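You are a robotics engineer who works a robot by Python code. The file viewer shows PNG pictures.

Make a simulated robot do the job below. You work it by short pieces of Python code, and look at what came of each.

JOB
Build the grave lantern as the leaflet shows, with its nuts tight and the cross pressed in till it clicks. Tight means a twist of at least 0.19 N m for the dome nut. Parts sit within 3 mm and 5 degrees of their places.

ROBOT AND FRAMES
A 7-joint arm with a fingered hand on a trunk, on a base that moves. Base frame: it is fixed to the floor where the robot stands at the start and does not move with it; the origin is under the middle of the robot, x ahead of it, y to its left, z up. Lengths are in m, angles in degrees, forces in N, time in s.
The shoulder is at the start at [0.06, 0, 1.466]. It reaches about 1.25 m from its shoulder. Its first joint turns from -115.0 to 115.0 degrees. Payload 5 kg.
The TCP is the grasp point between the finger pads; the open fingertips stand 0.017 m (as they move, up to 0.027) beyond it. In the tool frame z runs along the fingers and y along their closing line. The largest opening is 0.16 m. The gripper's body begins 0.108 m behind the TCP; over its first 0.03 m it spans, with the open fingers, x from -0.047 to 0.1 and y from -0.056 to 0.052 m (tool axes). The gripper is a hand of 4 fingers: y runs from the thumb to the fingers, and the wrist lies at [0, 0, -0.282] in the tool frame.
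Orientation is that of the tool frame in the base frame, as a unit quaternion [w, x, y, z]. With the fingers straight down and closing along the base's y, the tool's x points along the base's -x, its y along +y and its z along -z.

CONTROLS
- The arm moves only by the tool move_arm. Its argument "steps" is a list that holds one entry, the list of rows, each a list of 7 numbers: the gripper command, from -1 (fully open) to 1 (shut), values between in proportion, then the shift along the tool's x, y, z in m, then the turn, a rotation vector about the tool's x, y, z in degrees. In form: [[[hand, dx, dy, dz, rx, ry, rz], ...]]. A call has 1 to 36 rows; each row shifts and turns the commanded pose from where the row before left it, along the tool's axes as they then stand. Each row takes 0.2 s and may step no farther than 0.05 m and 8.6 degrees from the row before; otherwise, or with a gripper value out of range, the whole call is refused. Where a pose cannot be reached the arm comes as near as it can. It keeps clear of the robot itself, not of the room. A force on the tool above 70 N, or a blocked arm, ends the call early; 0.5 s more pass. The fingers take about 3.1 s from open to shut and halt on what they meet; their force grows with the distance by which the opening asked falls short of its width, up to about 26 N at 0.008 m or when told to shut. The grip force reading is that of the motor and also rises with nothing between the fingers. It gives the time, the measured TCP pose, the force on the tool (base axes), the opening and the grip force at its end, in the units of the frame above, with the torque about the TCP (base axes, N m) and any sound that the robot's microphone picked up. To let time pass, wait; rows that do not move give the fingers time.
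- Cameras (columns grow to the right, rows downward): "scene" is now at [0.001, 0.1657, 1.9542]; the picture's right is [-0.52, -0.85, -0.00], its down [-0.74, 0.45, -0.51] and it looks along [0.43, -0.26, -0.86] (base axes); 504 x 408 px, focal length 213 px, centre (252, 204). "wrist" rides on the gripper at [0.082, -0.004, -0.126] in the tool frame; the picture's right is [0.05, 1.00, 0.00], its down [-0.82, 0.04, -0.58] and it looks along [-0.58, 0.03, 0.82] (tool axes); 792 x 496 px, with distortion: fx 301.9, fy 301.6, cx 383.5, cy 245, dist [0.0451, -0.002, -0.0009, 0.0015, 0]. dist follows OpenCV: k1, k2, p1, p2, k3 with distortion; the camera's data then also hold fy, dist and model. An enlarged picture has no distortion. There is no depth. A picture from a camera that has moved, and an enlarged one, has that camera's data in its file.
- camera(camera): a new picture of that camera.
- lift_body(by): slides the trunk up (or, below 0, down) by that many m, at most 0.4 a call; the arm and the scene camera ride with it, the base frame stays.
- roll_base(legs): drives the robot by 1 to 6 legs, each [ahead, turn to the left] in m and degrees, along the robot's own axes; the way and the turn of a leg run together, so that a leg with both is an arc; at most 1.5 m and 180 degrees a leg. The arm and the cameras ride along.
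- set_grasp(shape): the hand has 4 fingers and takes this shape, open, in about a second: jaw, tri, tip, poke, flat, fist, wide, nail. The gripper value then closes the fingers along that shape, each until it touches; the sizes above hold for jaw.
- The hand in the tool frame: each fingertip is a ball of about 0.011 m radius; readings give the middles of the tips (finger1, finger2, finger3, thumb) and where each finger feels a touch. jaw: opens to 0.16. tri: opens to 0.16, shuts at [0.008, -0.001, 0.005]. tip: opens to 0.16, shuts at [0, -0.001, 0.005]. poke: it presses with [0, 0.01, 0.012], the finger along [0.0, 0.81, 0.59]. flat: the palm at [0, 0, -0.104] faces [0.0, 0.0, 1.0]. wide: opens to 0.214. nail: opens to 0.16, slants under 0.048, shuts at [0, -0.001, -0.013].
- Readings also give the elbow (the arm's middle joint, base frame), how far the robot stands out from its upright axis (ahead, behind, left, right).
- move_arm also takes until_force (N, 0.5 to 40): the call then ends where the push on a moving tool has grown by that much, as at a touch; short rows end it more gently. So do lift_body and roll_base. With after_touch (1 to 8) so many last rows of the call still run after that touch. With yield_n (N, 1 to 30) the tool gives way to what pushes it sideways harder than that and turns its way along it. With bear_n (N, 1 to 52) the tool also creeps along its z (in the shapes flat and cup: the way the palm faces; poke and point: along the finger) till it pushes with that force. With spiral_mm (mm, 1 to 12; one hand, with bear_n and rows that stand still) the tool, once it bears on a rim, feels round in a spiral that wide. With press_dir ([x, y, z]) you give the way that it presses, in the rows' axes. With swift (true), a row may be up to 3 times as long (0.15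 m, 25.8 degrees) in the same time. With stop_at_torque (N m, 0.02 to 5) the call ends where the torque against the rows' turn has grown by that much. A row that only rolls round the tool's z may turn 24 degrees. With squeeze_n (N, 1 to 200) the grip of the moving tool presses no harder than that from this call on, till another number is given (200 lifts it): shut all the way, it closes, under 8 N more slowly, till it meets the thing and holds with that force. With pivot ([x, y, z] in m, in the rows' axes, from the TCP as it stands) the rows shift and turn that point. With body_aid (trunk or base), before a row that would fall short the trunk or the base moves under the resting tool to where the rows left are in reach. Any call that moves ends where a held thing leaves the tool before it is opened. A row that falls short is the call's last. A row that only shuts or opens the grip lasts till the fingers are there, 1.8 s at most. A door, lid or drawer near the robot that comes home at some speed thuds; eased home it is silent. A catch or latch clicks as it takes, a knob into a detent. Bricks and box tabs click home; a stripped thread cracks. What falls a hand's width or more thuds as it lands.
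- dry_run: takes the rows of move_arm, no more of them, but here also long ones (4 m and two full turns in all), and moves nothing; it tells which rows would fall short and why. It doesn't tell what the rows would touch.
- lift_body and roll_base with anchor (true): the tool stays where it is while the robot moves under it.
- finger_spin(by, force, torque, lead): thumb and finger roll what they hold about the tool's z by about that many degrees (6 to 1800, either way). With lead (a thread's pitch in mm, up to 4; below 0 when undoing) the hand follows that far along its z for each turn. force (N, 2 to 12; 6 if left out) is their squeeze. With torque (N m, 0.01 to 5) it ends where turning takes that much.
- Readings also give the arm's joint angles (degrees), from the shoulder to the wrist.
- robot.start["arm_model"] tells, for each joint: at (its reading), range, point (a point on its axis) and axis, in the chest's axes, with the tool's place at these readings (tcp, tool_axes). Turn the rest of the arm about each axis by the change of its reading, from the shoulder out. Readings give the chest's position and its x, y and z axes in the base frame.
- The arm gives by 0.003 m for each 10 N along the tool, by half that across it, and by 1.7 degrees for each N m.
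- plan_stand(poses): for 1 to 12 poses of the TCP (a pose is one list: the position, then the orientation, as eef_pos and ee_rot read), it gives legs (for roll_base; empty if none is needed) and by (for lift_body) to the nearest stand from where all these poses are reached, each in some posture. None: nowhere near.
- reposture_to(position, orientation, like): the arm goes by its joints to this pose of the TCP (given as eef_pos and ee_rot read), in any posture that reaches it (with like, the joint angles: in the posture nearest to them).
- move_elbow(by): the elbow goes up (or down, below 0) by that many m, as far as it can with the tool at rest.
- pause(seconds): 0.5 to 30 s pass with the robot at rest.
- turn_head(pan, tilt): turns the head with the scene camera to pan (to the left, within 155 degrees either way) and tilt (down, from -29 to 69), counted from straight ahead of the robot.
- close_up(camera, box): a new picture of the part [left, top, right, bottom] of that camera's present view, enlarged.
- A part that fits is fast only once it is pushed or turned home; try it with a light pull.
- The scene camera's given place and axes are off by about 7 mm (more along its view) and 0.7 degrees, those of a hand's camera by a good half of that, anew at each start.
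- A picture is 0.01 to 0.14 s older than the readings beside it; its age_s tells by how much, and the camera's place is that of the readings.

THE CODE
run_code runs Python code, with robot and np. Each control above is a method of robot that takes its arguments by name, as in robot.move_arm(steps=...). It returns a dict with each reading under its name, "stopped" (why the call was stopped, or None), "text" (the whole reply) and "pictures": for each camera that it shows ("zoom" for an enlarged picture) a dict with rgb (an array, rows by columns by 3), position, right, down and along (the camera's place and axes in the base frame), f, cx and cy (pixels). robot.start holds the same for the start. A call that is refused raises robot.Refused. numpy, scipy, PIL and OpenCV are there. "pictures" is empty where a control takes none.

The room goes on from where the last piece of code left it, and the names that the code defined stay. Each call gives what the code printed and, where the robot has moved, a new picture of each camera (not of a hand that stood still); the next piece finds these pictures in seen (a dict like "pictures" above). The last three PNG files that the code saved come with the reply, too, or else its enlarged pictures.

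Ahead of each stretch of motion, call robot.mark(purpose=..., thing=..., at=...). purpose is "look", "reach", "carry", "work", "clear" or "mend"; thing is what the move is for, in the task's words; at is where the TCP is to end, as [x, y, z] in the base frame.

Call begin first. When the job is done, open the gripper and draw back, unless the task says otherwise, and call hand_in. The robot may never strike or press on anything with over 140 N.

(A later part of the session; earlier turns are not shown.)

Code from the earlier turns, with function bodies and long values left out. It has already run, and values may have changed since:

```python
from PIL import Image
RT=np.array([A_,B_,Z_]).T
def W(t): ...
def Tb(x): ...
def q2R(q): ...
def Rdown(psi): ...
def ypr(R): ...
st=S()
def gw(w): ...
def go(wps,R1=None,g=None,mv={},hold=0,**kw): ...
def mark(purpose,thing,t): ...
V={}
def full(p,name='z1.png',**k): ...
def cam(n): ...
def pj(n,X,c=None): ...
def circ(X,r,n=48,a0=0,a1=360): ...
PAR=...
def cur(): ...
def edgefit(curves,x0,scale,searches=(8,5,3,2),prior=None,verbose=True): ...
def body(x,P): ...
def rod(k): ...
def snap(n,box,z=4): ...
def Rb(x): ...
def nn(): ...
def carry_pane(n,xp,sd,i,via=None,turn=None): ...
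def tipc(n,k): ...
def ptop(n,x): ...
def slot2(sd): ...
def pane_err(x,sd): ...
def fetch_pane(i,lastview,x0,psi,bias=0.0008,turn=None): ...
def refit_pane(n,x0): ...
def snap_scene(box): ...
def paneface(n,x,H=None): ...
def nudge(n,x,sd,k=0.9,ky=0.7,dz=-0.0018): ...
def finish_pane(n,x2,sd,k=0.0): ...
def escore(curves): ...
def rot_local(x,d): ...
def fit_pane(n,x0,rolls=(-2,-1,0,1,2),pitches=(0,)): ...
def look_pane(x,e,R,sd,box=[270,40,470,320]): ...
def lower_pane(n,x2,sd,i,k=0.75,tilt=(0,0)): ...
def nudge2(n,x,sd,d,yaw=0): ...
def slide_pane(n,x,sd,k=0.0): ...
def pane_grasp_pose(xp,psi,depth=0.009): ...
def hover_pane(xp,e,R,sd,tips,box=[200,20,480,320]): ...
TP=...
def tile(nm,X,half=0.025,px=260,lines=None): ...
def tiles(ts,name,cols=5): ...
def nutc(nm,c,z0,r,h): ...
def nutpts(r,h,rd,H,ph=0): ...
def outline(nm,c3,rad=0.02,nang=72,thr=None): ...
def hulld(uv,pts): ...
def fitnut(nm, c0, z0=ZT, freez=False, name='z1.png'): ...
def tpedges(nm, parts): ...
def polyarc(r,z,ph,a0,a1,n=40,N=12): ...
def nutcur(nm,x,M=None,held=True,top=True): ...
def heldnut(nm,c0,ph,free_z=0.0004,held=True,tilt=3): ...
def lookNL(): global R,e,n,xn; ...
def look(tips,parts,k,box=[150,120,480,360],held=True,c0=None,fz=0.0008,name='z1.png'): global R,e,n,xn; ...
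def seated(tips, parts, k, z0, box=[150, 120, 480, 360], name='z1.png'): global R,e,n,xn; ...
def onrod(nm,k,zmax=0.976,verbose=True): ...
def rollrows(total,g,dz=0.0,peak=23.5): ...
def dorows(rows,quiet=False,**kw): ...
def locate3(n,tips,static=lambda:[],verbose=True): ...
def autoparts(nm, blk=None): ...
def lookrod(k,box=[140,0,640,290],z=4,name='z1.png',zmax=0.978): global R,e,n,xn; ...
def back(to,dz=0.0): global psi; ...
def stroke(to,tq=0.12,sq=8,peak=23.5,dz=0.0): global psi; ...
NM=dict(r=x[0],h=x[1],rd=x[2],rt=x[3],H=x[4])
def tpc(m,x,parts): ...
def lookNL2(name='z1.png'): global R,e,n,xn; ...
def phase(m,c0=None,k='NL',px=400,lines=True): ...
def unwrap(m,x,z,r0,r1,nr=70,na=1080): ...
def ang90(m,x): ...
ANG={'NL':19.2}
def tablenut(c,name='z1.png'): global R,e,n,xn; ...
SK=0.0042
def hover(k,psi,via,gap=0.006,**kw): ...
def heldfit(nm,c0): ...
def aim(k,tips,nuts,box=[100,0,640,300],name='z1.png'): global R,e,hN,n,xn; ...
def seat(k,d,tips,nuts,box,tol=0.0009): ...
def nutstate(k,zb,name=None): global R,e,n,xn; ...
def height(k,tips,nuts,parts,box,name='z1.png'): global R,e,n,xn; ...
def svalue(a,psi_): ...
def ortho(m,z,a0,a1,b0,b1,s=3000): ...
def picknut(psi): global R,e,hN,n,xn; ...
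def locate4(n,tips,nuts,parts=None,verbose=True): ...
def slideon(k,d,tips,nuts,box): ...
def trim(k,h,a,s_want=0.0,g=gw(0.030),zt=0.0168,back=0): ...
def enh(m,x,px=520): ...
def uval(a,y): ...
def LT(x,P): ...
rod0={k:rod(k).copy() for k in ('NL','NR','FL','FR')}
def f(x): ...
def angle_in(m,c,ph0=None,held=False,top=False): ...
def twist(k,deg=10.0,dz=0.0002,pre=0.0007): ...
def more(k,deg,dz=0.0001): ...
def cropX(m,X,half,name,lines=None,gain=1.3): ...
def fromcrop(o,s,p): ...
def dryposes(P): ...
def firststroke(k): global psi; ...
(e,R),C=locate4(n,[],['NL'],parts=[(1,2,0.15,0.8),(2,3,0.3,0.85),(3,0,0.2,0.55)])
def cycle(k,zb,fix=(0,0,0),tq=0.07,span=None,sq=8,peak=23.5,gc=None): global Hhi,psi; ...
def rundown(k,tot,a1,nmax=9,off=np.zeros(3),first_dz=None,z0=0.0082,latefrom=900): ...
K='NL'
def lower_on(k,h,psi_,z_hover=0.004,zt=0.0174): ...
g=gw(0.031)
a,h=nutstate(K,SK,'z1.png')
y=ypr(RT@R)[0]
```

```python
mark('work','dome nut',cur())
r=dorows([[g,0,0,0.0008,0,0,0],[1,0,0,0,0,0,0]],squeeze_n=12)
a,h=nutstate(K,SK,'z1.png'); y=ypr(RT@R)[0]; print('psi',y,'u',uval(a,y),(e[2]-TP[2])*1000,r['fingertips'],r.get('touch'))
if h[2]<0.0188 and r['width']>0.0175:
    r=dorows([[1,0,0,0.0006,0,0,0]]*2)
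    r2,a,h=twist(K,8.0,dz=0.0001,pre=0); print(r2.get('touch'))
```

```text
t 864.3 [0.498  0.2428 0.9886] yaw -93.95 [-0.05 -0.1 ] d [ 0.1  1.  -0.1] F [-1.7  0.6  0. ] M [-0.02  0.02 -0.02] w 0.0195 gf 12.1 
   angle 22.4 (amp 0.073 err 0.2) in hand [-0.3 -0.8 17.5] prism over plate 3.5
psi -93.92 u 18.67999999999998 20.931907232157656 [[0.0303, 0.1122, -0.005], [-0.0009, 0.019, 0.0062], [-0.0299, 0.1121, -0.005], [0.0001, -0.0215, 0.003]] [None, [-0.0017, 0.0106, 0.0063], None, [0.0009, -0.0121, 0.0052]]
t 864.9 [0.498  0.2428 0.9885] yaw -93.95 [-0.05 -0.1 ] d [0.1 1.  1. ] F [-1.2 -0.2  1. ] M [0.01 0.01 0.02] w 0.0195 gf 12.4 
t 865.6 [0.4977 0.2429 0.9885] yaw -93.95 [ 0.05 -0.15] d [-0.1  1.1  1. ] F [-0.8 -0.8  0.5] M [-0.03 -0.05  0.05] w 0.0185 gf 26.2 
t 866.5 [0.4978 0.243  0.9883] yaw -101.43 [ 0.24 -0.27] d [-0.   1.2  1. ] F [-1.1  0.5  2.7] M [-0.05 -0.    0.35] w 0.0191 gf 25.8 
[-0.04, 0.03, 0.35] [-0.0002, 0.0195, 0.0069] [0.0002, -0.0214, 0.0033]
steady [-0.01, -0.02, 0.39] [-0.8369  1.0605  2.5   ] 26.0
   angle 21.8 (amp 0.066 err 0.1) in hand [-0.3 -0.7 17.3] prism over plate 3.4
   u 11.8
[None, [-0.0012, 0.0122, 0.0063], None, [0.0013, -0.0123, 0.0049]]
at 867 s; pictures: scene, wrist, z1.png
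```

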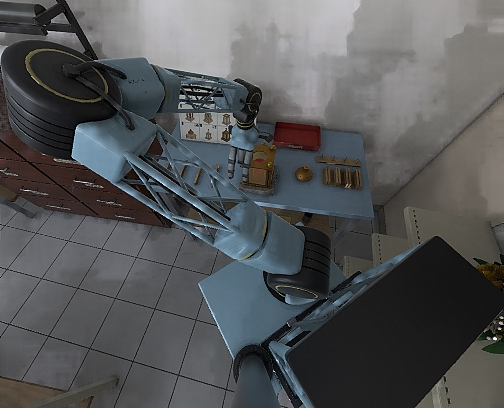

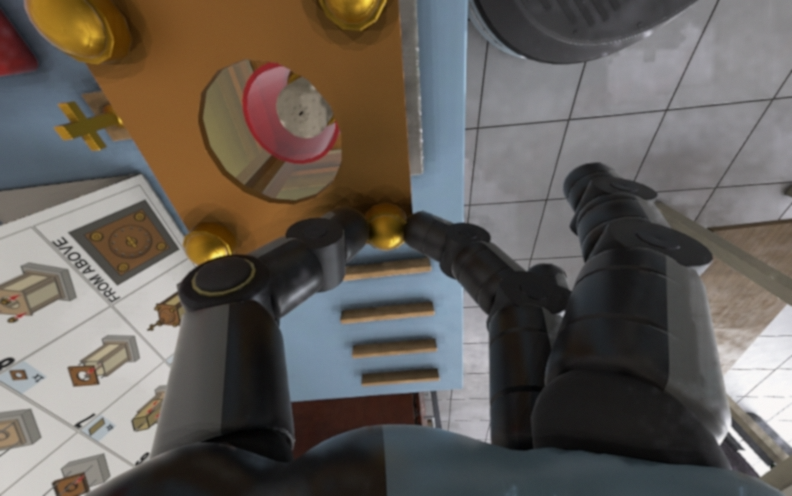

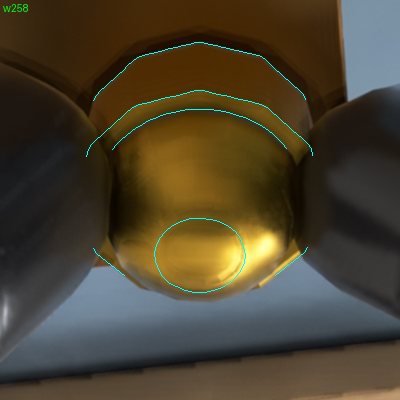

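```python
mark('clear','dome nut',cur()+[0,0,0.03])
r=dorows([[gw(0.036),0,0,0,0,0,0]])
a,h=nutstate('NL',SK); ANG['NL']=a
K='FL'; T=rod(K); psi=81.5+1.0
tgt=np.r_[T[:2],TP[2]+0.0215]
mark('reach','dome nut',tgt)
p0=cur()
r=go([np.r_[p0[:2],TP[2]+0.064],np.r_[T[:2],TP[2]+0.064],tgt+[0,0,0.024]],Rdown(psi),blend=[0.016,0.010],rspan=(0.17,0.92),v=0.02,w=8.4,turn=1)
a,h=nutstate(K,SK,'z1.png'); print('u',uval(a,ypr(RT@R)[0]),(e[2]-TP[2])*1000, r['joint angles'])
```

```text
t 868.7 [0.497  0.2424 0.9893] yaw -102.04 [ 0.3  -0.18] d [-0.8  0.6  2. ] F [-0.6 -0.1  1.5] M [-0.02 -0.04  0.  ] w 0.0369 gf 0.1 
   angle 22.1 (amp 0.065 err 0.2) in hand [-0.2 -0.7 16.4] prism over plate 4.2
t 875.4 [0.5987 0.242  1.0138] yaw 82.24 [-0.16 -0.05] d [-0.3  1.1  0.4] F [-0.3 -0.3  0.3] M [ 0.03 -0.02 -0.02] w 0.037 gf 0.0 
   angle 66.5 (amp 0.069 err 0.3) in hand [-1.  -1.3 42.5] prism over plate 3.9
u 15.680000000000007 46.43834508475098 [-11.5, 29.6, -40.0, 112.9, 25.9, 46.7, 5.2]
at 875 s; pictures: scene, wrist, z1.png
```

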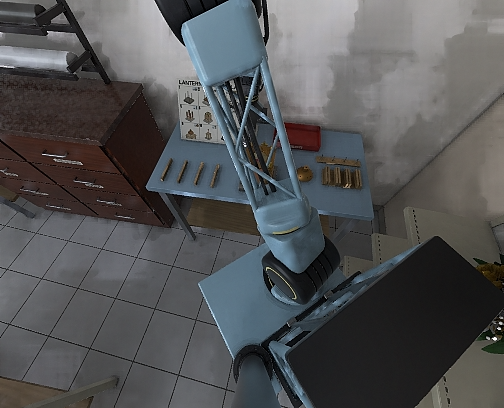

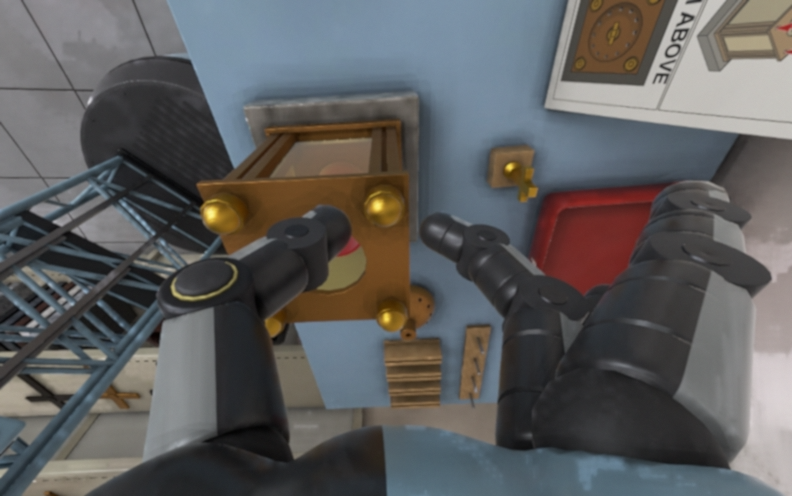

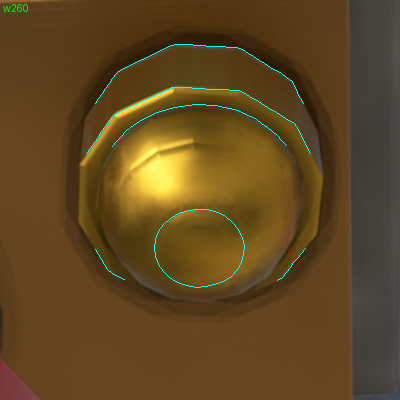

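```python
psi=85.8
a,h=lower_on(K,h,psi,zt=0.0178)
```

```text
t 876.5 [0.599  0.2394 0.9945] yaw 85.22 [-0.26  0.  ] d [ 0.7 -0.5  1.8] F [-0.4  0.   0. ] M [ 0.01 -0.02  0.02] w 0.0321 gf 0.1 
   angle 66.5 (amp 0.070 err 0.5) in hand [ 1.7 -0.1 21.9] prism over plate 4.3
t 877.5 [0.5992 0.2391 0.99  ] yaw 85.32 [-0.26  0.  ] d [ 0.5 -1.7  1.6] F [ 0.2 -0.4 -0.5] M [0.02 0.01 0.03] w 0.032 gf 0.1 
   angle 66.5 (amp 0.072 err 0.6) in hand [-0.1 -1.  18.2] prism over plate 4.2
   u 18.8 Fz -0.5
at 878 s; pictures: scene, wrist, z1.png
```

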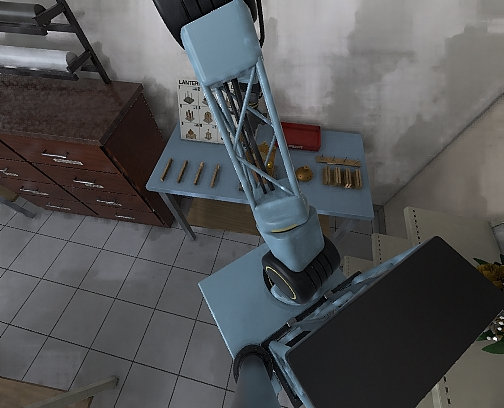

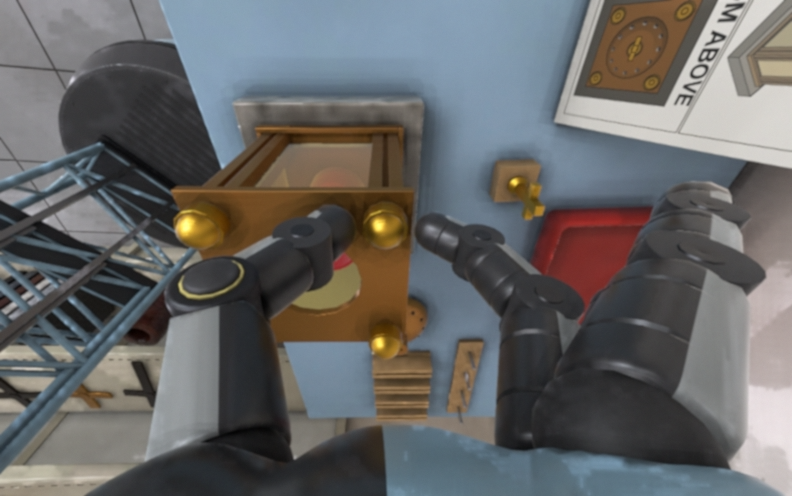

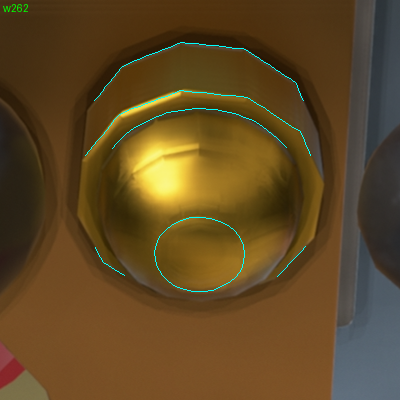

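```python
def check_twist(k,deg=6.0):
    mark('work','dome nut',cur())
    r=dorows([[1,0,0,0,0,0,0]],squeeze_n=12)
    a,h=nutstate(k,SK,'z1.png'); y=ypr(RT@R)[0]; print('psi',y,'u',uval(a,y),(e[2]-TP[2])*1000,r['fingertips'])
    if h[2]<0.0189 and r['width']>0.0170:
        r=dorows([[1,0,0,0.0006,0,0,0]]*2)
        return twist(k,deg,dz=0.0001,pre=0)
res=check_twist(K)
```

```text
t 879.1 [0.5987 0.2413 0.9888] yaw 85.32 [-0.26  0.  ] d [-0.   0.4  0.4] F [-1.   0.3  0.4] M [0.01 0.03 0.03] w 0.0217 gf 12.5 
   angle 66.4 (amp 0.068 err 0.6) in hand [ 0.  -0.8 16.4] prism over plate 4.3
psi 85.36 u 18.959999999999994 20.696712612635725 [[0.0298, 0.1117, -0.0047], [0.0002, 0.0189, 0.0052], [-0.0303, 0.1121, -0.0057], [-0.0004, -0.0224, 0.003]]
t 879.7 [0.5986 0.2413 0.9888] yaw 85.32 [-0.26  0.  ] d [-0.1  0.5  1.6] F [-2.1 -0.   0.4] M [-0.03  0.02 -0.01] w 0.0215 gf 11.6 
t 880.4 [0.5986 0.2413 0.9886] yaw 85.32 [-0.26  0.  ] d [-0.1  0.5  1.4] F [-0.8 -0.9 -0.6] M [0.   0.03 0.05] w 0.0209 gf 25.6 
t 881.2 [0.5986 0.2413 0.9886] yaw 80.02 [-0.36  0.07] d [-0.2  0.4  1.6] F [-1.  -0.8  0.4] M [0.03 0.05 0.19] w 0.0209 gf 26.0 
[0.05, 0.02, 0.19] [0.0002, 0.0189, 0.0052] [0.0005, -0.0209, 0.003]
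steady [0.04, -0.01, 0.22] [-0.0883  0.4895  0.5   ] 26.0
   angle 64.1 (amp 0.072 err 0.6) in hand [ 0.1 -0.6 16.2] prism over plate 4.5
   u 15.9
at 882 s; pictures: scene, wrist, z1.png
```

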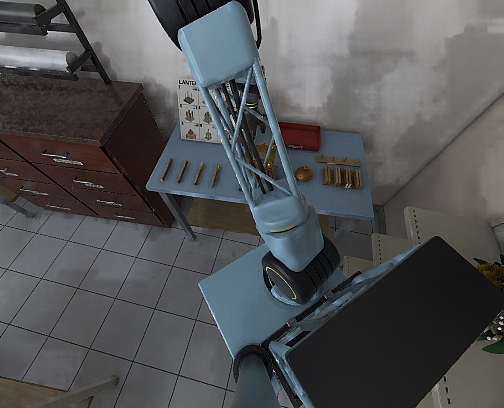

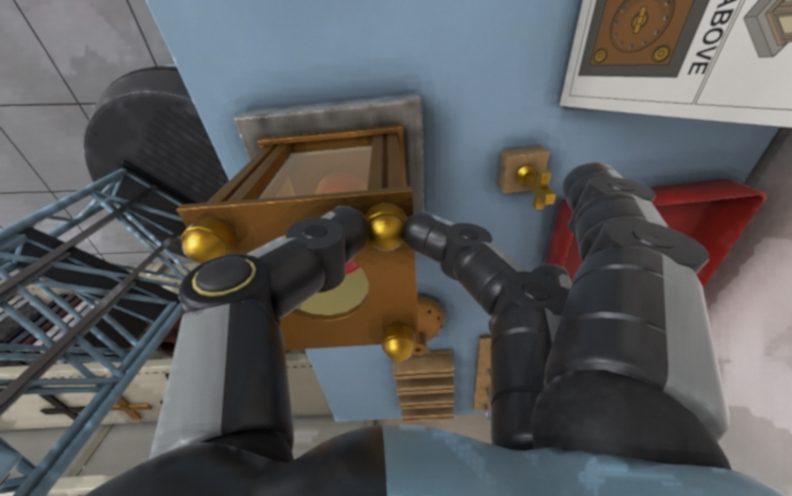

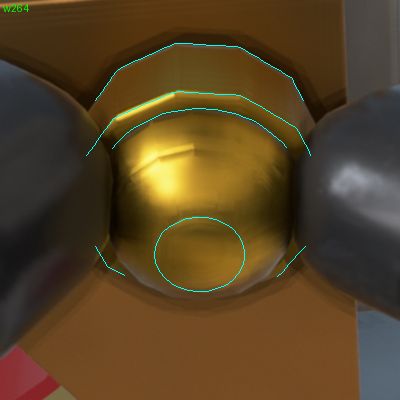

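```python
r2,a,h=more(K,5.0,dz=0.0001)
```

```text
t 882.2 [0.5986 0.2412 0.9883] yaw 74.73 [-0.04  0.16] d [-0.1  0.4  1.4] F [-0.9 -0.2  4.2] M [0.02 0.07 0.22] w 0.021 gf 26.0 
steady [0.04, 0.02, 0.21] [-0.6504  0.7333  2.71  ] 26.4
   angle 59.8 (amp 0.070 err 0.3) in hand [-0.  -0.5 16.1] prism over plate 4.5
   u 15.1 [0.0002, 0.0189, 0.0052] [0.0005, -0.0209, 0.003]
at 883 s; pictures: scene, wrist, z1.png
```

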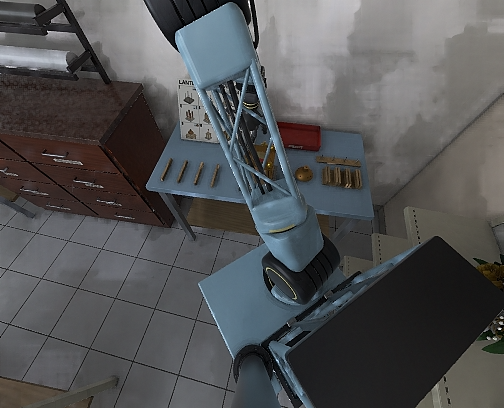

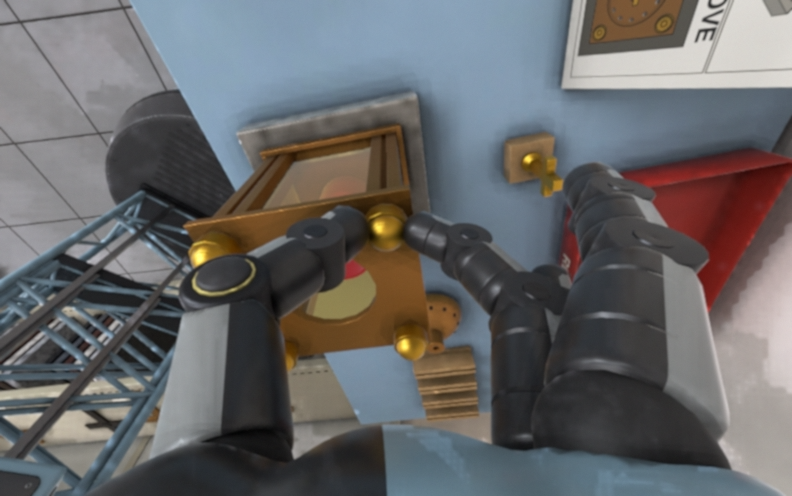

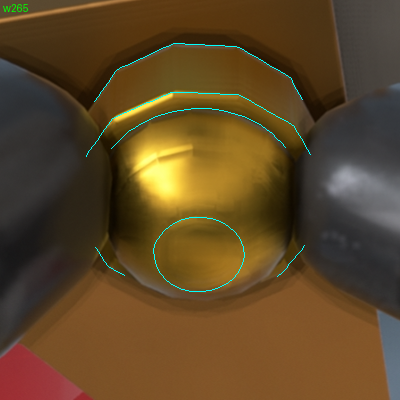

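```python
r2,a,h=more(K,6.0,dz=0.0)
```

```text
t 883.4 [0.5986 0.2413 0.9886] yaw 69.0 [-0.11 -0.35] d [-0.2  0.4  1.7] F [ 0.6 -0.8  0.2] M [0.03 0.04 0.22] w 0.0206 gf 25.7 
steady [0.02, 0.02, 0.24] [-0.0284  0.2648  0.39  ] 26.2
   angle 54.9 (amp 0.070 err 0.5) in hand [-0.1 -0.5 16.6] prism over plate 4.5
   u 14.2 [0.0002, 0.0189, 0.0052] [0.0005, -0.0209, 0.003]
at 884 s; pictures: scene, wrist, z1.png
```

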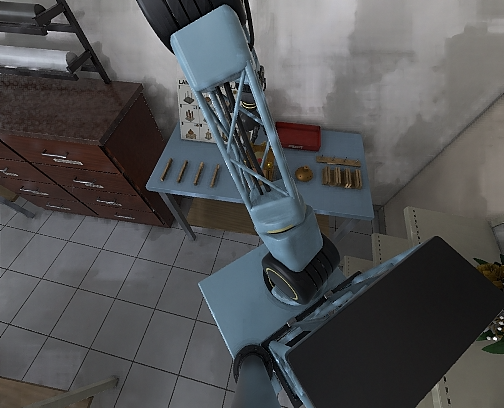

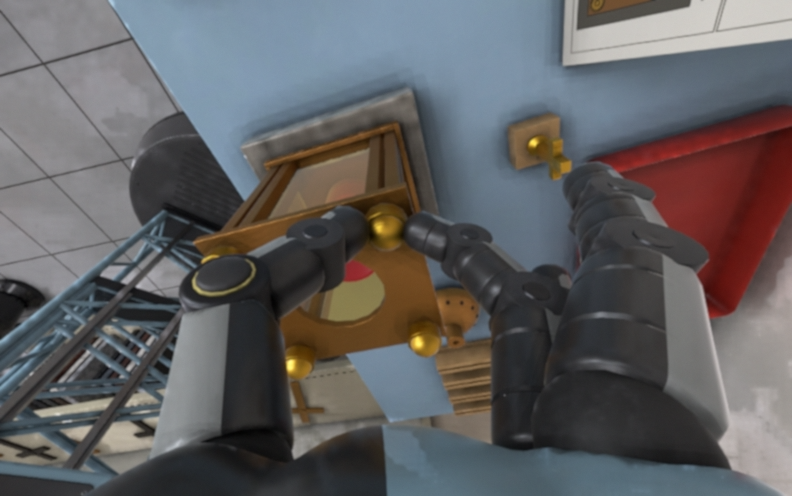

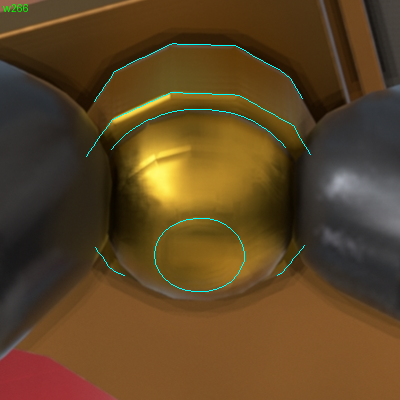

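```python
def allangles(keys,name='z1.png'):
    out={}; ts=[]
    for k in keys:
        m=nn(); e_,R_=cur(),None
        c=np.r_[rod(k)[:2],TP[2]+0.012]
        p=robot.camera(camera='wrist')['pictures']['wrist']
        q=W(c)-np.array(p['position']); X=np.array([q@np.array(p['right']),q@np.array(p['down']),q@np.array(p['along'])])
        x_,y_=X[0]/X[2],X[1]/X[2]; r2_=x_*x_+y_*y_; s_=1+0.0451*r2_-0.002*r2_*r2_
        u,v=383.5+301.9*x_*s_,245+301.6*y_*s_
        if not (10<u<782 and 10<v<486): print(k,'out of view'); continue
        u=float(np.clip(u,66,726)); v=float(np.clip(v,42,454))
        snap(m,[u-66,v-41,u+66,v+41],6)
        import io,contextlib
        with contextlib.redirect_stdout(io.StringIO()): x,t=phase(m,c0=np.r_[rod(k)[:2],TP[2]+SK])
        a_=ang90(m,x); print(k,m,a_,np.round((x[:3]-np.r_[rod(k)[:2],TP[2]])*1000,1)); out[k]=a_[0]; ts.append(t)
    im=Image.new('RGB',(400*len(ts),400))
    for i,t in enumerate(ts): im.paste(t,(400*i,0))
    im.save(name); return out
print(ANG); allangles(['NR','FR'])
```

```text
{'NL': np.float64(22.1), 'FL': 62.0, 'FR': np.float64(58.7), 'NR': np.float64(2.5)}
NR w267 (np.float64(18.1), array([ -3. ,   4.5, -10.5]), np.float64(0.034)) [ 0.2 -1.1  3.2]
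FR w268 (np.float64(59.9), array([-6.7,  0.8,  8.3]), np.float64(0.075)) [-0.8 -0.6  4. ]
at 884 s; pictures: z1.png
```

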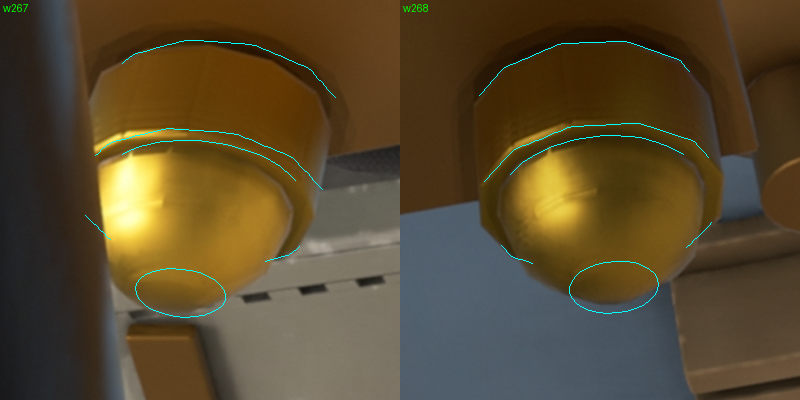

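```python
m='w267'; c=np.r_[rod('NR')[:2],TP[2]+SK]
def ncur2(m,x):
    o,_=cam(m); az=np.degrees(np.arctan2(o[1]-x[1],o[0]-x[0])); M=NM
    P=[polyarc(M['r'],0,x[5],az-70,az+45),polyarc(M['r'],M['h'],x[5],az-100,az+45),circ([0,0,M['h']],M['rd'],30,az-90,az+45)]
    return [(m,body(x,p)) for p in P]
res=[]
for ph in range(0,30,3):
    best=max((escore(ncur2(m,np.r_[c+[da,db,0],0,0,ph])),da,db) for da in np.arange(-.003,.00301,.0003) for db in np.arange(-.003,.00301,.0003))
    y=edgefit(lambda x: ncur2(m,x),np.r_[c+[best[1],best[2],0],0,0,ph+.01],[.001]*3+[1]*3,searches=(3,2,2),prior=[.002,.002,.0003,.1,.1,10],verbose=False)
    res.append((escore(ncur2(m,y)[:2]),y)); print(ph,round(float(res[-1][0]),1),np.round((y[:3]-c)*1000,1),round(y[5],1))
y=max(res,key=lambda t:t[0])[1]
a_=tile(m,y[:3]+[0,0,0.008],half=0.016,px=600); b_=tile(m,y[:3]+[0,0,0.008],half=0.016,px=600,lines=[pj(m,P) for _,P in ncur2(m,y)])
im=Image.new('RGB',(1200,600)); im.paste(a_,(0,0)); im.paste(b_,(600,0)); Image.fromarray(np.clip(np.asarray(im)*1.5,0,255).astype(np.uint8)).save('z1.png')
```

```text
0 10.3 [-0.6 -0.5 -0. ] 3.1
3 10.8 [-0.4  0.1  0.1] 1.2
6 10.8 [-0.4  0.1  0.1] 1.2
9 10.8 [-0.4  0.1  0.1] 1.3
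12 10.8 [-0.4  0.1  0.1] 1.5
15 10.2 [-0.6 -0.5 -0. ] 5.4
18 9.9 [-0.5 -0.4  0.1] 7.9
21 10.1 [-0.5 -0.4  0. ] 30.8
24 10.9 [-0.1  0.7  0.6] 30.6
27 10.3 [-0.6 -0.5 -0. ] 33.1
at 884 s; pictures: z1.png
```

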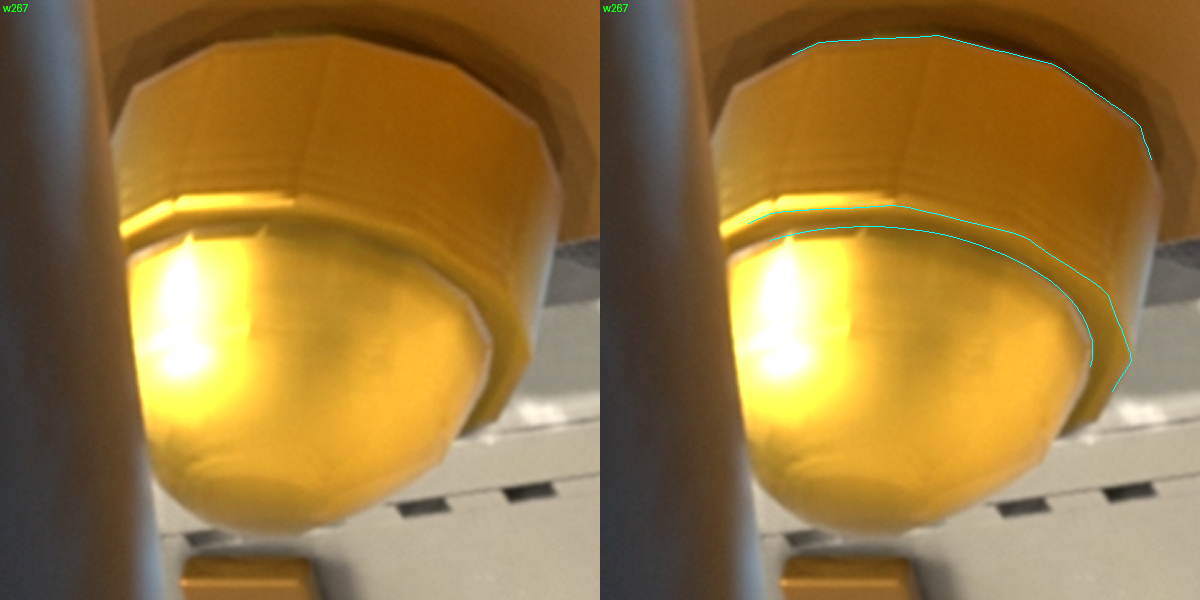

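```python
r2,a,h=more(K,6.0,dz=0.0)
```

```text
t 884.7 [0.5986 0.2409 0.9884] yaw 63.13 [0.16 0.02] d [-0.1  0.1  1.5] F [0.6 2.6 3.2] M [0.04 0.05 0.32] w 0.0213 gf 25.8 
steady [0.04, 0.0, 0.31] [-0.5517  1.3426  3.12  ] 26.5
   angle 49.8 (amp 0.070 err 0.6) in hand [ 0.3 -0.6 15.8] prism over plate 4.3
   u 13.2 [0.0002, 0.0189, 0.0052] [0.0005, -0.0209, 0.003]
at 885 s; pictures: scene, wrist, z1.png
```

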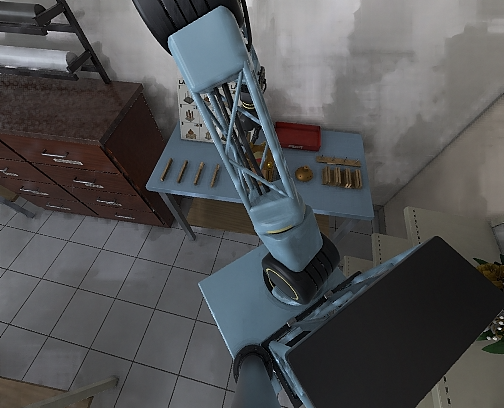

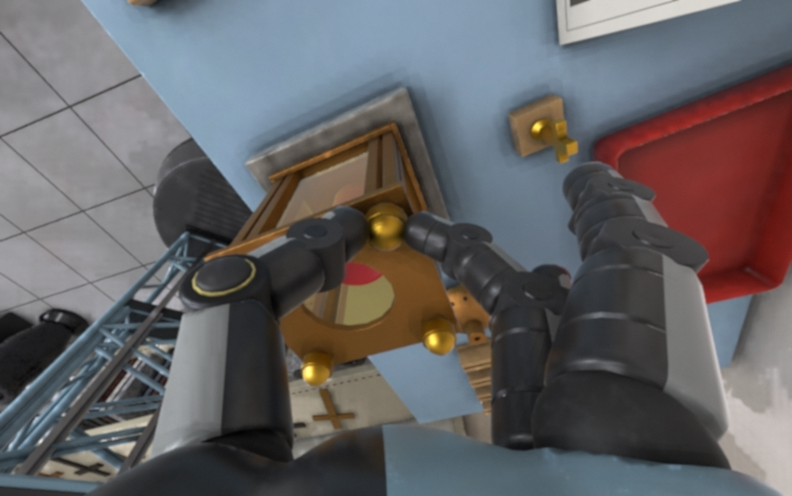

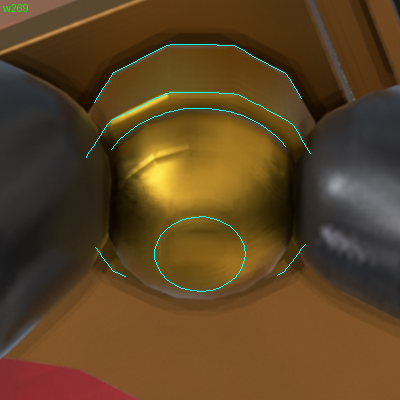

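```python
ks=[k for k in V if k[0]=='w' and k[1:].isdigit()]
print(V[ks[-1]].keys())
for L in st.log:
    if L.get('shape') in('tip','nail') and 470<L['time_s']<545:
        p=Tb(np.array(L['eef_pos'])); y=ypr(q2R(L['ee_rot']))[0]
        print(L['time_s'],np.round(p[:2],4),'h',round((p[2]-TP[2])*1000,1),'psi',round(y,1),'w',L['width'],'gf',L['gripper_force'],'Fz',L['contact_force'][2],'Mz',L['moment'][2],(L['stopped'] or '')[:40], L.get('sound'))
```

```text
dict_keys(['position', 'right', 'down', 'along', 'rgb', 'f', 'cx', 'cy', 'cam', 'cmd', 'read', '_tp', '_tcp', 'est', '_s'])
504.8 [0.5172 0.2382] h 44.1 psi -109.7 w 0.0352 gf 0.0 Fz 0.4 Mz 0.02  None
505.6 [0.5179 0.2381] h 25.0 psi -110.5 w 0.0352 gf 0.0 Fz -0.1 Mz 0.01  None
507.2 [0.5174 0.2381] h 20.7 psi -110.5 w 0.0351 gf 0.0 Fz 2.4 Mz -0.03  None
509.3 [0.5185 0.2413] h 19.9 psi -110.4 w 0.0172 gf 26.2 Fz 2.8 Mz -0.01  None
510.5 [0.5195 0.2416] h 20.3 psi -119.3 w 0.0161 gf 26.1 Fz 3.0 Mz 0.06  None
511.6 [0.5203 0.2426] h 20.2 psi -127.9 w 0.0161 gf 25.7 Fz 3.4 Mz 0.24  None
514.8 [0.5213 0.2454] h 22.4 psi -127.7 w 0.0398 gf 0.1 Fz 0.5 Mz -0.01  None
515.9 [0.5121 0.2298] h 19.5 psi -128.5 w 0.0341 gf 0.0 Fz 11.6 Mz -0.07  None
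517.0 [0.5166 0.2391] h 21.7 psi -128.5 w 0.0346 gf 0.0 Fz 0.5 Mz 0.0  None
517.6 [0.5165 0.2372] h 20.9 psi -128.5 w 0.0346 gf 0.2 Fz 0.2 Mz 0.02  None
532.9 [0.5168 0.2397] h 20.5 psi -147.2 w 0.0277 gf 0.0 Fz -0.4 Mz -0.01  None
533.5 [0.5159 0.2383] h 21.0 psi -147.2 w 0.0274 gf 0.1 Fz 0.2 Mz -0.01  None
535.3 [0.5156 0.2387] h 20.9 psi -147.0 w 0.0169 gf 26.1 Fz 0.5 Mz 0.08  None
536.2 [0.515  0.2382] h 20.9 psi -154.7 w 0.0168 gf 26.1 Fz 1.9 Mz 0.22  None
538.3 [0.5147 0.2381] h 21.2 psi -156.7 w 0.0166 gf 25.9 Fz 4.6 Mz 0.18  None
541.4 [0.5123 0.2392] h 26.7 psi -157.2 w 0.036 gf 0.1 Fz 0.7 Mz -0.01  None
544.8 [0.7089 0.0109] h -113.5 psi -177.0 w 0.037 gf 0.0 Fz 1.0 Mz 0.0  None
at 885 s; pictures: none, as the robot has not moved
```

```python
import io,contextlib
for m in ks:
    i=int(m[1:])
    if i<120 or i>215 or '_tcp' not in V[m]: continue
    e_,R_=V[m]['_tcp']; c0=np.r_[rod0('NL')[:2],TP[2]+SK]
    if np.hypot(*(e_[:2]-c0[:2]))<0.006 and e_[2]<TP[2]+0.06:
        try:
            with contextlib.redirect_stdout(io.StringIO()): x,t=phase(m,c0=c0)
            a_=ang90(m,x); print(m,'psi',ypr(RT@R_)[0],'h',round((e_[2]-TP[2])*1000,1),'angle',a_[0],a_[1],a_[2],'zb',round((x[2]-TP[2])*1000,1))
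        except Exception as ex: print(m,'err',ex)
```

```text
Traceback (most recent call last):
  File "code256", line 6, in <module>
    e_,R_=V[m]['_tcp']; c0=np.r_[rod0('NL')[:2],TP[2]+SK]
                                 ~~~~^^^^^^
TypeError: 'dict' object is not callable
at 885 s; pictures: none, as the robot has not moved
```

```python
for m in ks:
    i=int(m[1:])
    if i<100 or i>215 or '_tcp' not in V[m]: continue
    e_,R_=V[m]['_tcp']; c0=np.r_[rod0['NL'][:2],TP[2]+SK]
    if np.hypot(*(e_[:2]-c0[:2]))<0.008 and e_[2]<TP[2]+0.06:
        try:
            with contextlib.redirect_stdout(io.StringIO()): x,t=phase(m,c0=c0)
            a_=ang90(m,x); print(m,'psi',ypr(RT@R_)[0],'h',round((e_[2]-TP[2])*1000,1),'angle',a_[0],a_[1],a_[2],'zb',round((x[2]-TP[2])*1000,1))
        except Exception as ex: print(m,'err',ex)
for L in st.log:
    if 400<L['time_s']<505:
        p=Tb(np.array(L['eef_pos'])); y=ypr(q2R(L['ee_rot']))[0]
        print(L['time_s'],L.get('shape'),'h',round((p[2]-TP[2])*1000,1),'psi',round(y,1),'w',L['width'],'gf',L['gripper_force'],'Fz',L['contact_force'][2],'Mz',L['moment'][2],(L['stopped'] or '')[:40])
```

```text
w100 psi 179.57 h 23.9 angle 74.2 [ 7.3 -7.7 -0.2] 0.074 zb 5.9
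w101 psi -5.7 h 24.4 angle 63.6 [ 7.1 -7.9 -0.4] 0.078 zb 7.0
w102 psi -5.71 h 24.6 angle 64.0 [ 7.4 -7.6 -0.1] 0.074 zb 7.1
w103 psi -65.53 h 47.7 angle 63.7 [ 6.8 -8.2 -0.7] 0.069 zb 7.1
w104 psi -65.66 h 47.2 angle 64.1 [ 7.3 -7.7 -0.2] 0.068 zb 6.8
w105 psi -69.95 h 21.2 angle 63.9 [ 7.2 -7.8 -0.3] 0.074 zb 6.1
w106 psi -50.34 h 21.8 angle 20.6 [ 0.   7.5 -7.5] 0.075 zb 5.5
w107 psi -70.33 h 22.5 angle 47.5 [-7.7 -0.2  7.3] 0.077 zb 5.3
w108 psi -70.31 h 21.5 angle 49.4 [-8.4 -0.9  6.6] 0.068 zb 4.4
w109 psi -70.25 h 23.5 angle 18.5 [-0.2  7.3 -7.7] 0.067 zb 4.2
w110 psi -70.46 h 24.2 angle 18.6 [-1.3  6.2 -8.8] 0.062 zb 4.1
w111 psi -70.42 h 24.2 angle 19.1 [-0.1  7.4 -7.6] 0.061 zb 4.0
w113 psi 120.14 h 20.6 angle 18.1 [-0.5  7.  -8. ] 0.073 zb 4.2
w114 psi -27.95 h 23.7 angle 17.4 [ 1.7  9.2 -5.8] 0.63 zb 4.0
w115 psi -28.05 h 25.1 angle 17.2 [-0.5  7.  -8. ] 0.072 zb 4.2
w116 psi -42.85 h 22.5 angle 17.6 [-0.1  7.4 -7.6] 0.072 zb 3.6
w117 psi -109.81 h 43.2 angle 17.6 [-0.5  7.  -8. ] 0.07 zb 4.0
w118 psi -110.48 h 20.4 angle 17.6 [-0.5  7.  -8. ] 0.068 zb 3.5
w119 psi -110.51 h 20.3 angle 17.6 [-0.2  7.3 -7.7] 0.063 zb 3.6
w120 psi -119.32 h 20.1 angle 17.0 [-0.6  6.9 -8.1] 0.076 zb 4.0
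w121 psi -127.93 h 20.5 angle 17.1 [ 0.   7.5 -7.5] 0.071 zb 4.7
w124 psi -128.66 h 21.9 angle 17.1 [-0.5  7.  -8. ] 0.076 zb 4.2
w125 psi -128.51 h 21.1 angle 17.5 [ 0.   7.5 -7.5] 0.066 zb 4.0
w126 psi -147.15 h 21.5 angle 19.9 [-0.3  7.2 -7.8] 0.071 zb 3.5
w127 psi -147.18 h 21.0 angle 20.0 [-0.4  7.1 -7.9] 0.069 zb 4.2
w128 psi -147.19 h 21.0 angle 20.1 [-0.4  7.1 -7.9] 0.071 zb 4.2
w129 psi -147.07 h 21.0 angle 19.5 [-0.2  7.3 -7.7] 0.056 zb 4.1
w130 psi -154.73 h 21.6 angle 19.3 [ 2.1  9.6 -5.4] 0.041 zb 4.0
w131 psi -154.73 h 21.6 angle 19.1 [-2.4  5.1 -9.9] 0.485 zb 4.1
w132 psi -154.87 h 21.4 angle 19.3 [ 0.2  7.7 -7.3] 0.102 zb 3.7
w133 psi -156.82 h 21.7 angle 19.1 [ 1.2  8.7 -6.3] 0.404 zb 3.7
w134 psi -157.05 h 24.3 angle 49.1 [-8.8 -1.3  6.2] 0.105 zb 4.9
w135 psi -157.22 h 25.6 angle 19.2 [-0.3  7.2 -7.8] 0.07 zb 4.2
423.0 tip h 46.7 psi -5.6 w 0.0341 gf 0.1 Fz -0.2 Mz 0.01 
427.7 jaw h 48.0 psi -65.4 w 0.0351 gf 0.1 Fz 0.0 Mz -0.01 
428.8 jaw h 20.5 psi -70.0 w 0.0339 gf 0.2 Fz 2.6 Mz -0.01 
430.5 jaw h 19.6 psi -69.8 w 0.0199 gf 7.9 Fz 0.7 Mz 0.02 
432.9 jaw h 22.9 psi 119.4 w 0.0172 gf 8.3 Fz -0.5 Mz 0.02 
435.3 jaw h 21.3 psi -50.2 w 0.0164 gf 6.8 Fz -1.1 Mz 0.0 
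440.5 jaw h 21.9 psi -69.6 w 0.0321 gf 0.0 Fz 0.1 Mz 0.01 
445.5 jaw h 23.1 psi -70.2 w 0.0189 gf 8.1 Fz -0.5 Mz 0.0 
450.9 jaw h 21.0 psi -69.9 w 0.0333 gf 0.2 Fz -0.3 Mz -0.01 
456.3 jaw h 21.3 psi -70.2 w 0.0159 gf 7.0 Fz -0.5 Mz 0.01 
461.7 jaw h 21.2 psi -69.6 w 0.0331 gf 0.0 Fz 1.0 Mz -0.03 
466.8 jaw h 23.8 psi -70.1 w 0.0167 gf 8.3 Fz 3.1 Mz 0.08 
472.1 jaw h 20.6 psi -69.9 w 0.0343 gf 0.0 Fz -0.9 Mz 0.01 
476.9 jaw h 23.7 psi -70.5 w 0.0196 gf 8.2 Fz 4.6 Mz 0.07 
480.9 jaw h 20.1 psi 120.4 w 0.0333 gf 0.1 Fz 3.0 Mz -0.01 
482.8 jaw h 20.4 psi 120.1 w 0.0126 gf 17.7 Fz -0.4 Mz -0.01 
490.6 jaw h 23.1 psi -28.0 w 0.0067 gf 18.3 Fz 8.4 Mz 0.04 
493.8 jaw h 24.9 psi -28.0 w 0.0335 gf 0.0 Fz 0.4 Mz 0.01 
496.0 jaw h 25.3 psi -28.0 w 0.0147 gf 4.9 Fz 3.9 Mz -0.03 
497.0 jaw h 22.8 psi -42.8 w 0.0159 gf 7.8 Fz 5.1 Mz -0.02 
499.3 jaw h 23.1 psi -42.8 w 0.0345 gf 0.1 Fz -0.3 Mz 0.01 
500.3 jaw h 44.9 psi -43.0 w 0.0364 gf 0.1 Fz 0.1 Mz -0.01 
504.8 tip h 44.1 psi -109.7 w 0.0352 gf 0.0 Fz 0.4 Mz 0.02
at 885 s; pictures: none, as the robot has not moved
```

```python
for k in ('NL','FL','FR'):
    print('==',k)
    for m in ks:
        i=int(m[1:])
        if i<75 or i>214 or '_tcp' not in V[m] or (k=='NL' and i>100): continue
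        e_,R_=V[m]['_tcp']
        for rr,tag in ((rod0[k],'old'),(rod(k),'new')):
            if np.hypot(*(e_[:2]-rr[:2]))<0.007 and e_[2]<TP[2]+0.05:
                try:
                    zb=min(max(e_[2]-TP[2]-0.0165,SK),0.022) if e_[2]<TP[2]+0.042 else SK
                    with contextlib.redirect_stdout(io.StringIO()): x,t=phase(m,c0=np.r_[rr[:2],TP[2]+zb])
                    a_=ang90(m,x); print(m,tag,'psi',round(ypr(RT@R_)[0]),'h',round((e_[2]-TP[2])*1000,1),'ang',a_[0],'err',np.abs(a_[1]).min(),'amp',a_[2],'zb',round((x[2]-TP[2])*1000,1))
                except Exception as ex: print(m,'err',ex)
```

```text
== NL
w95 old psi -90 h 38.4 ang 76.2 err 0.1 amp 0.068 zb 21.4
w96 old psi -90 h 38.1 ang 44.7 err 1.4 amp 1.749 zb 21.7
w97 old psi -90 h 34.2 ang 76.0 err 0.3 amp 0.068 zb 17.2
w98 old psi -90 h 25.2 ang 74.5 err 0.2 amp 0.073 zb 7.9
w99 old psi 180 h 23.3 ang 74.3 err 0.9 amp 0.074 zb 7.9
w100 old psi 180 h 23.9 ang 74.3 err 0.2 amp 0.074 zb 8.2
== FL
w139 old psi -128 h 37.7 ang 88.7 err 0.7 amp 0.071 zb 20.8
w140 old psi -128 h 38.2 ang 88.2 err 1.0 amp 0.072 zb 21.7
w141 old psi -128 h 35.1 ang 88.5 err 0.5 amp 0.074 zb 19.0
w142 old psi -128 h 25.3 ang 82.7 err 0.2 amp 0.072 zb 8.6
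w143 old psi -128 h 25.2 ang 83.0 err 0.1 amp 0.069 zb 8.5
w144 old psi 32 h 22.4 ang 62.0 err 0.2 amp 0.071 zb 7.3
w145 old psi -128 h 22.4 ang 63.1 err 0.1 amp 0.07 zb 7.6
w146 old psi 32 h 22.1 ang 52.5 err 0.4 amp 0.073 zb 7.0
w147 old psi -128 h 21.7 ang 52.8 err 0.2 amp 0.072 zb 6.8
w148 old psi 32 h 22.3 ang 52.4 err 0.4 amp 0.071 zb 7.2
w149 old psi 32 h 22.2 ang 52.3 err 0.6 amp 0.071 zb 7.1
w151 old psi -126 h 22.6 ang 52.6 err 0.5 amp 0.073 zb 6.6
w152 old psi 29 h 22.1 ang 50.1 err 0.5 amp 0.072 zb 6.4
w153 old psi -126 h 23.5 ang 50.4 err 0.3 amp 0.068 zb 6.7
w154 old psi 30 h 23.3 ang 30.1 err 0.3 amp 0.076 zb 6.1
w155 old psi -126 h 21.3 ang 30.1 err 0.4 amp 0.071 zb 5.0
w156 old psi 30 h 21.8 ang 8.5 err 0.5 amp 0.07 zb 4.9
w157 old psi -126 h 21.8 ang 8.6 err 0.2 amp 0.072 zb 4.7
w158 old psi 30 h 22.2 ang 4.5 err 0.6 amp 0.066 zb 4.7
w159 old psi 30 h 22.5 ang 4.6 err 0.6 amp 0.067 zb 5.2
w160 old psi -126 h 21.1 ang 3.1 err 0.2 amp 0.067 zb 4.3
w161 old psi 30 h 20.8 ang 81.1 err 0.2 amp 0.071 zb 4.1
w162 old psi -126 h 20.9 ang 81.3 err 0.2 amp 0.069 zb 3.9
w163 old psi 166 h 23.6 ang 62.1 err 0.0 amp 0.084 zb 7.5
w164 old psi 166 h 21.4 ang 62.2 err 0.6 amp 0.063 zb 4.1
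w165 old psi 166 h 20.4 ang 62.5 err 0.3 amp 0.067 zb 3.7
w166 old psi 166 h 20.2 ang 59.6 err 2.2 amp 0.189 zb 3.5
w167 old psi 160 h 20.5 ang 58.5 err 0.9 amp 0.058 zb 3.5
w168 old psi 160 h 20.4 ang 88.2 err 0.5 amp 0.044 zb 3.5
w169 old psi 159 h 21.2 ang 59.2 err 0.4 amp 0.066 zb 4.3
w170 old psi 159 h 21.2 ang 59.1 err 0.6 amp 0.068 zb 4.5
w171 old psi 159 h 21.2 ang 59.4 err 1.2 amp 0.068 zb 4.8
== FR
w176 old psi 144 h 40.6 ang 70.8 err 0.2 amp 0.07 zb 24.0
w177 old psi 144 h 36.8 ang 70.9 err 0.3 amp 0.075 zb 20.3
w178 old psi 144 h 37.5 ang 70.5 err 0.5 amp 0.072 zb 21.0
w179 old psi 144 h 30.8 ang 72.3 err 0.9 amp 0.06 zb 12.4
w180 old psi 144 h 24.3 ang 72.2 err 1.0 amp 0.07 zb 9.2
w181 old psi -60 h 22.1 ang 52.0 err 0.0 amp 0.073 zb 6.3
w182 old psi 144 h 21.6 ang 52.0 err 0.5 amp 0.068 zb 7.8
w183 old psi -60 h 21.3 ang 31.1 err 0.4 amp 0.069 zb 5.9
w184 old psi 144 h 20.9 ang 31.4 err 1.0 amp 0.241 zb 6.6
w185 old psi -60 h 21.8 ang 9.1 err 0.6 amp 0.069 zb 6.1
w186 old psi 144 h 21.8 ang 9.4 err 0.2 amp 0.075 zb 7.0
w187 old psi -60 h 21.0 ang 0.2 err 0.3 amp 0.068 zb 5.0
w188 old psi 144 h 21.9 ang 0.4 err 0.3 amp 0.051 zb 5.7
w189 old psi -60 h 22.3 ang 63.4 err 0.3 amp 0.067 zb 4.4
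w190 old psi 144 h 21.2 ang 64.6 err 0.1 amp 0.067 zb 4.9
w191 old psi -60 h 22.3 ang 49.1 err 0.4 amp 0.067 zb 4.9
w192 old psi 144 h 19.7 ang 48.8 err 1.1 amp 0.068 zb 4.2
w193 old psi -60 h 21.8 ang 21.2 err 0.3 amp 0.067 zb 4.7
w194 old psi 144 h 21.2 ang 30.5 err 2.0 amp 0.067 zb 4.1
w195 old psi -60 h 26.8 ang 68.8 err 0.4 amp 0.056 zb 9.2
w196 old psi -36 h 21.1 ang 68.7 err 0.1 amp 0.066 zb 3.8
w197 old psi -36 h 21.3 ang 68.8 err 0.2 amp 0.069 zb 3.6
w198 old psi -36 h 20.9 ang 70.1 err 1.0 amp 0.075 zb 4.5
w199 old psi -43 h 24.3 ang 69.5 err 1.8 amp 0.076 zb 5.9
w200 old psi -35 h 20.4 ang 69.7 err 0.1 amp 0.071 zb 3.9
w201 old psi -42 h 20.2 ang 73.7 err 0.6 amp 0.062 zb 5.3
w202 old psi -50 h 22.8 ang 70.4 err 0.1 amp 0.124 zb 5.8
w203 old psi 0 h 18.3 ang 15.1 err 2.2 amp 0.612 zb 4.1
w204 old psi 1 h 17.4 ang 78.6 err 0.2 amp 1.319 zb 4.3
w206 new psi 0 h 42.4 ang 69.2 err 0.6 amp 0.08 zb 4.4
w207 new psi -1 h 24.8 ang 9.2 err 3.1 amp 0.053 zb 8.3
w208 new psi -1 h 21.2 ang 69.4 err 0.2 amp 0.073 zb 4.3
w209 new psi -10 h 20.4 ang 64.3 err 0.3 amp 0.033 zb 3.9
w210 new psi -16 h 21.1 ang 60.7 err 1.8 amp 0.051 zb 4.4
w211 new psi -20 h 21.6 ang 58.1 err 1.9 amp 0.048 zb 5.1
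w212 new psi -19 h 21.0 ang 58.7 err 0.4 amp 0.067 zb 3.8
w213 new psi -19 h 21.0 ang 58.6 err 0.4 amp 0.069 zb 3.7
at 885 s; pictures: none, as the robot has not moved
```

```python
def views_of(X,margin=0.03):
    out=[]
    for m in V:
        try:
            o,Rc=cam(m); q=(np.array(X)-o)@Rc
            if q[2]<=0.02: continue
            uv=pj(m,X)[0]; H_,W_=V[m]['rgb'].shape[:2]; s=V[m]['f']/q[2]; h=s*margin
            if h<uv[0]<W_-h and h<uv[1]<H_-h:
                d=np.array(X)-o; out.append((round(s/1000,1),m,round(np.degrees(np.arctan2(-d[2],np.hypot(d[0],d[1])))),round(np.degrees(np.arctan2(-d[1],-d[0])))))
        except Exception as ex: pass
    return sorted(out,reverse=True)
print(views_of([0.79,0.30,0.86],0.04)[:15])
print(views_of([0.61,-0.033,0.83],0.045)[:40])
```

```text
[(np.float64(4.9), 'w176', 46, -155), (np.float64(3.1), 'w88', 41, -158), (np.float64(2.9), 'w1leaf', 39, -123), (np.float64(2.8), 'w91', 43, -160), (np.float64(2.5), 'w74', 48, -167), (np.float64(2.5), 'w73', 48, -166), (np.float64(2.4), 'w72', 50, -167), (np.float64(1.1), 's8', 41, -169), (np.float64(1.1), 's7', 41, -169), (np.float64(1.1), 's6', 41, -169), (np.float64(1.1), 's313', 41, -169), (np.float64(1.1), 's304', 41, -169), (np.float64(1.1), 's3', 41, -169), (np.float64(1.1), 's2', 41, -169), (np.float64(1.1), 's164', 41, -169)]
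[(np.float64(4.5), 'w5', 53, 84), (np.float64(4.4), 'w221', 49, 105), (np.float64(4.4), 'w179', 52, 107), (np.float64(4.3), 'w220', 50, 105), (np.float64(4.3), 'w178', 53, 107), (np.float64(4.3), 'w177', 53, 107), (np.float64(4.3), 'w176', 53, 107), (np.float64(3.8), 'w2', 56, 80), (np.float64(3.6), 'w170', 43, 105), (np.float64(3.5), 'w91', 53, 121), (np.float64(3.3), 'w8', 30, -36), (np.float64(3.2), 'w42', 57, 90), (np.float64(3.0), 'w1', 72, -134), (np.float64(2.7), 'w171', 43, 105), (np.float64(2.7), 'w113', 38, 112), (np.float64(2.6), 'w44', 57, 90), (np.float64(2.5), 'w68', 51, 92), (np.float64(2.5), 'w64', 52, 92), (np.float64(2.5), 'w63', 51, 91), (np.float64(2.5), 'w62', 51, 92), (np.float64(2.5), 'w61', 52, 91), (np.float64(2.5), 'w43', 57, 90), (np.float64(2.5), 'w41', 58, 90), (np.float64(2.5), 'w23', 56, 111), (np.float64(2.4), 'w67', 51, 92), (np.float64(2.4), 'w66', 52, 92), (np.float64(2.3), 'w60', 53, 92), (np.float64(1.2), 's8', 48, 167), (np.float64(1.2), 's313', 48, 167), (np.float64(1.2), 's2', 48, 167), (np.float64(1.1), 'w0a', 36, -141), (np.float64(1.0), 'sC', 57, 167), (np.float64(1.0), 'sA', 57, 167), (np.float64(0.2), 'sS', 57, 167)]
at 885 s; pictures: none, as the robot has not moved
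```

```python
Xd=np.array([0.6099,-0.033,0.832])
ts=[tile(m,Xd,half=0.055,px=520) for m in ('w8','w170','w221','w1')]
im=Image.new('RGB',(1040,1040))
for i,t in enumerate(ts): im.paste(t,(520*(i%2),520*(i//2)))
Image.fromarray(np.clip(np.asarray(im)*1.3,0,255).astype(np.uint8)).save('z1.png')
full(V['w1leaf'],'z2.png',grid=False)
print(PAR['dome'])
```

```text
z2.png origin (0, 0) scale 0.7719
[ 0.6099 -0.033   0.8635]
at 885 s; pictures: z1.png, z2.png
```

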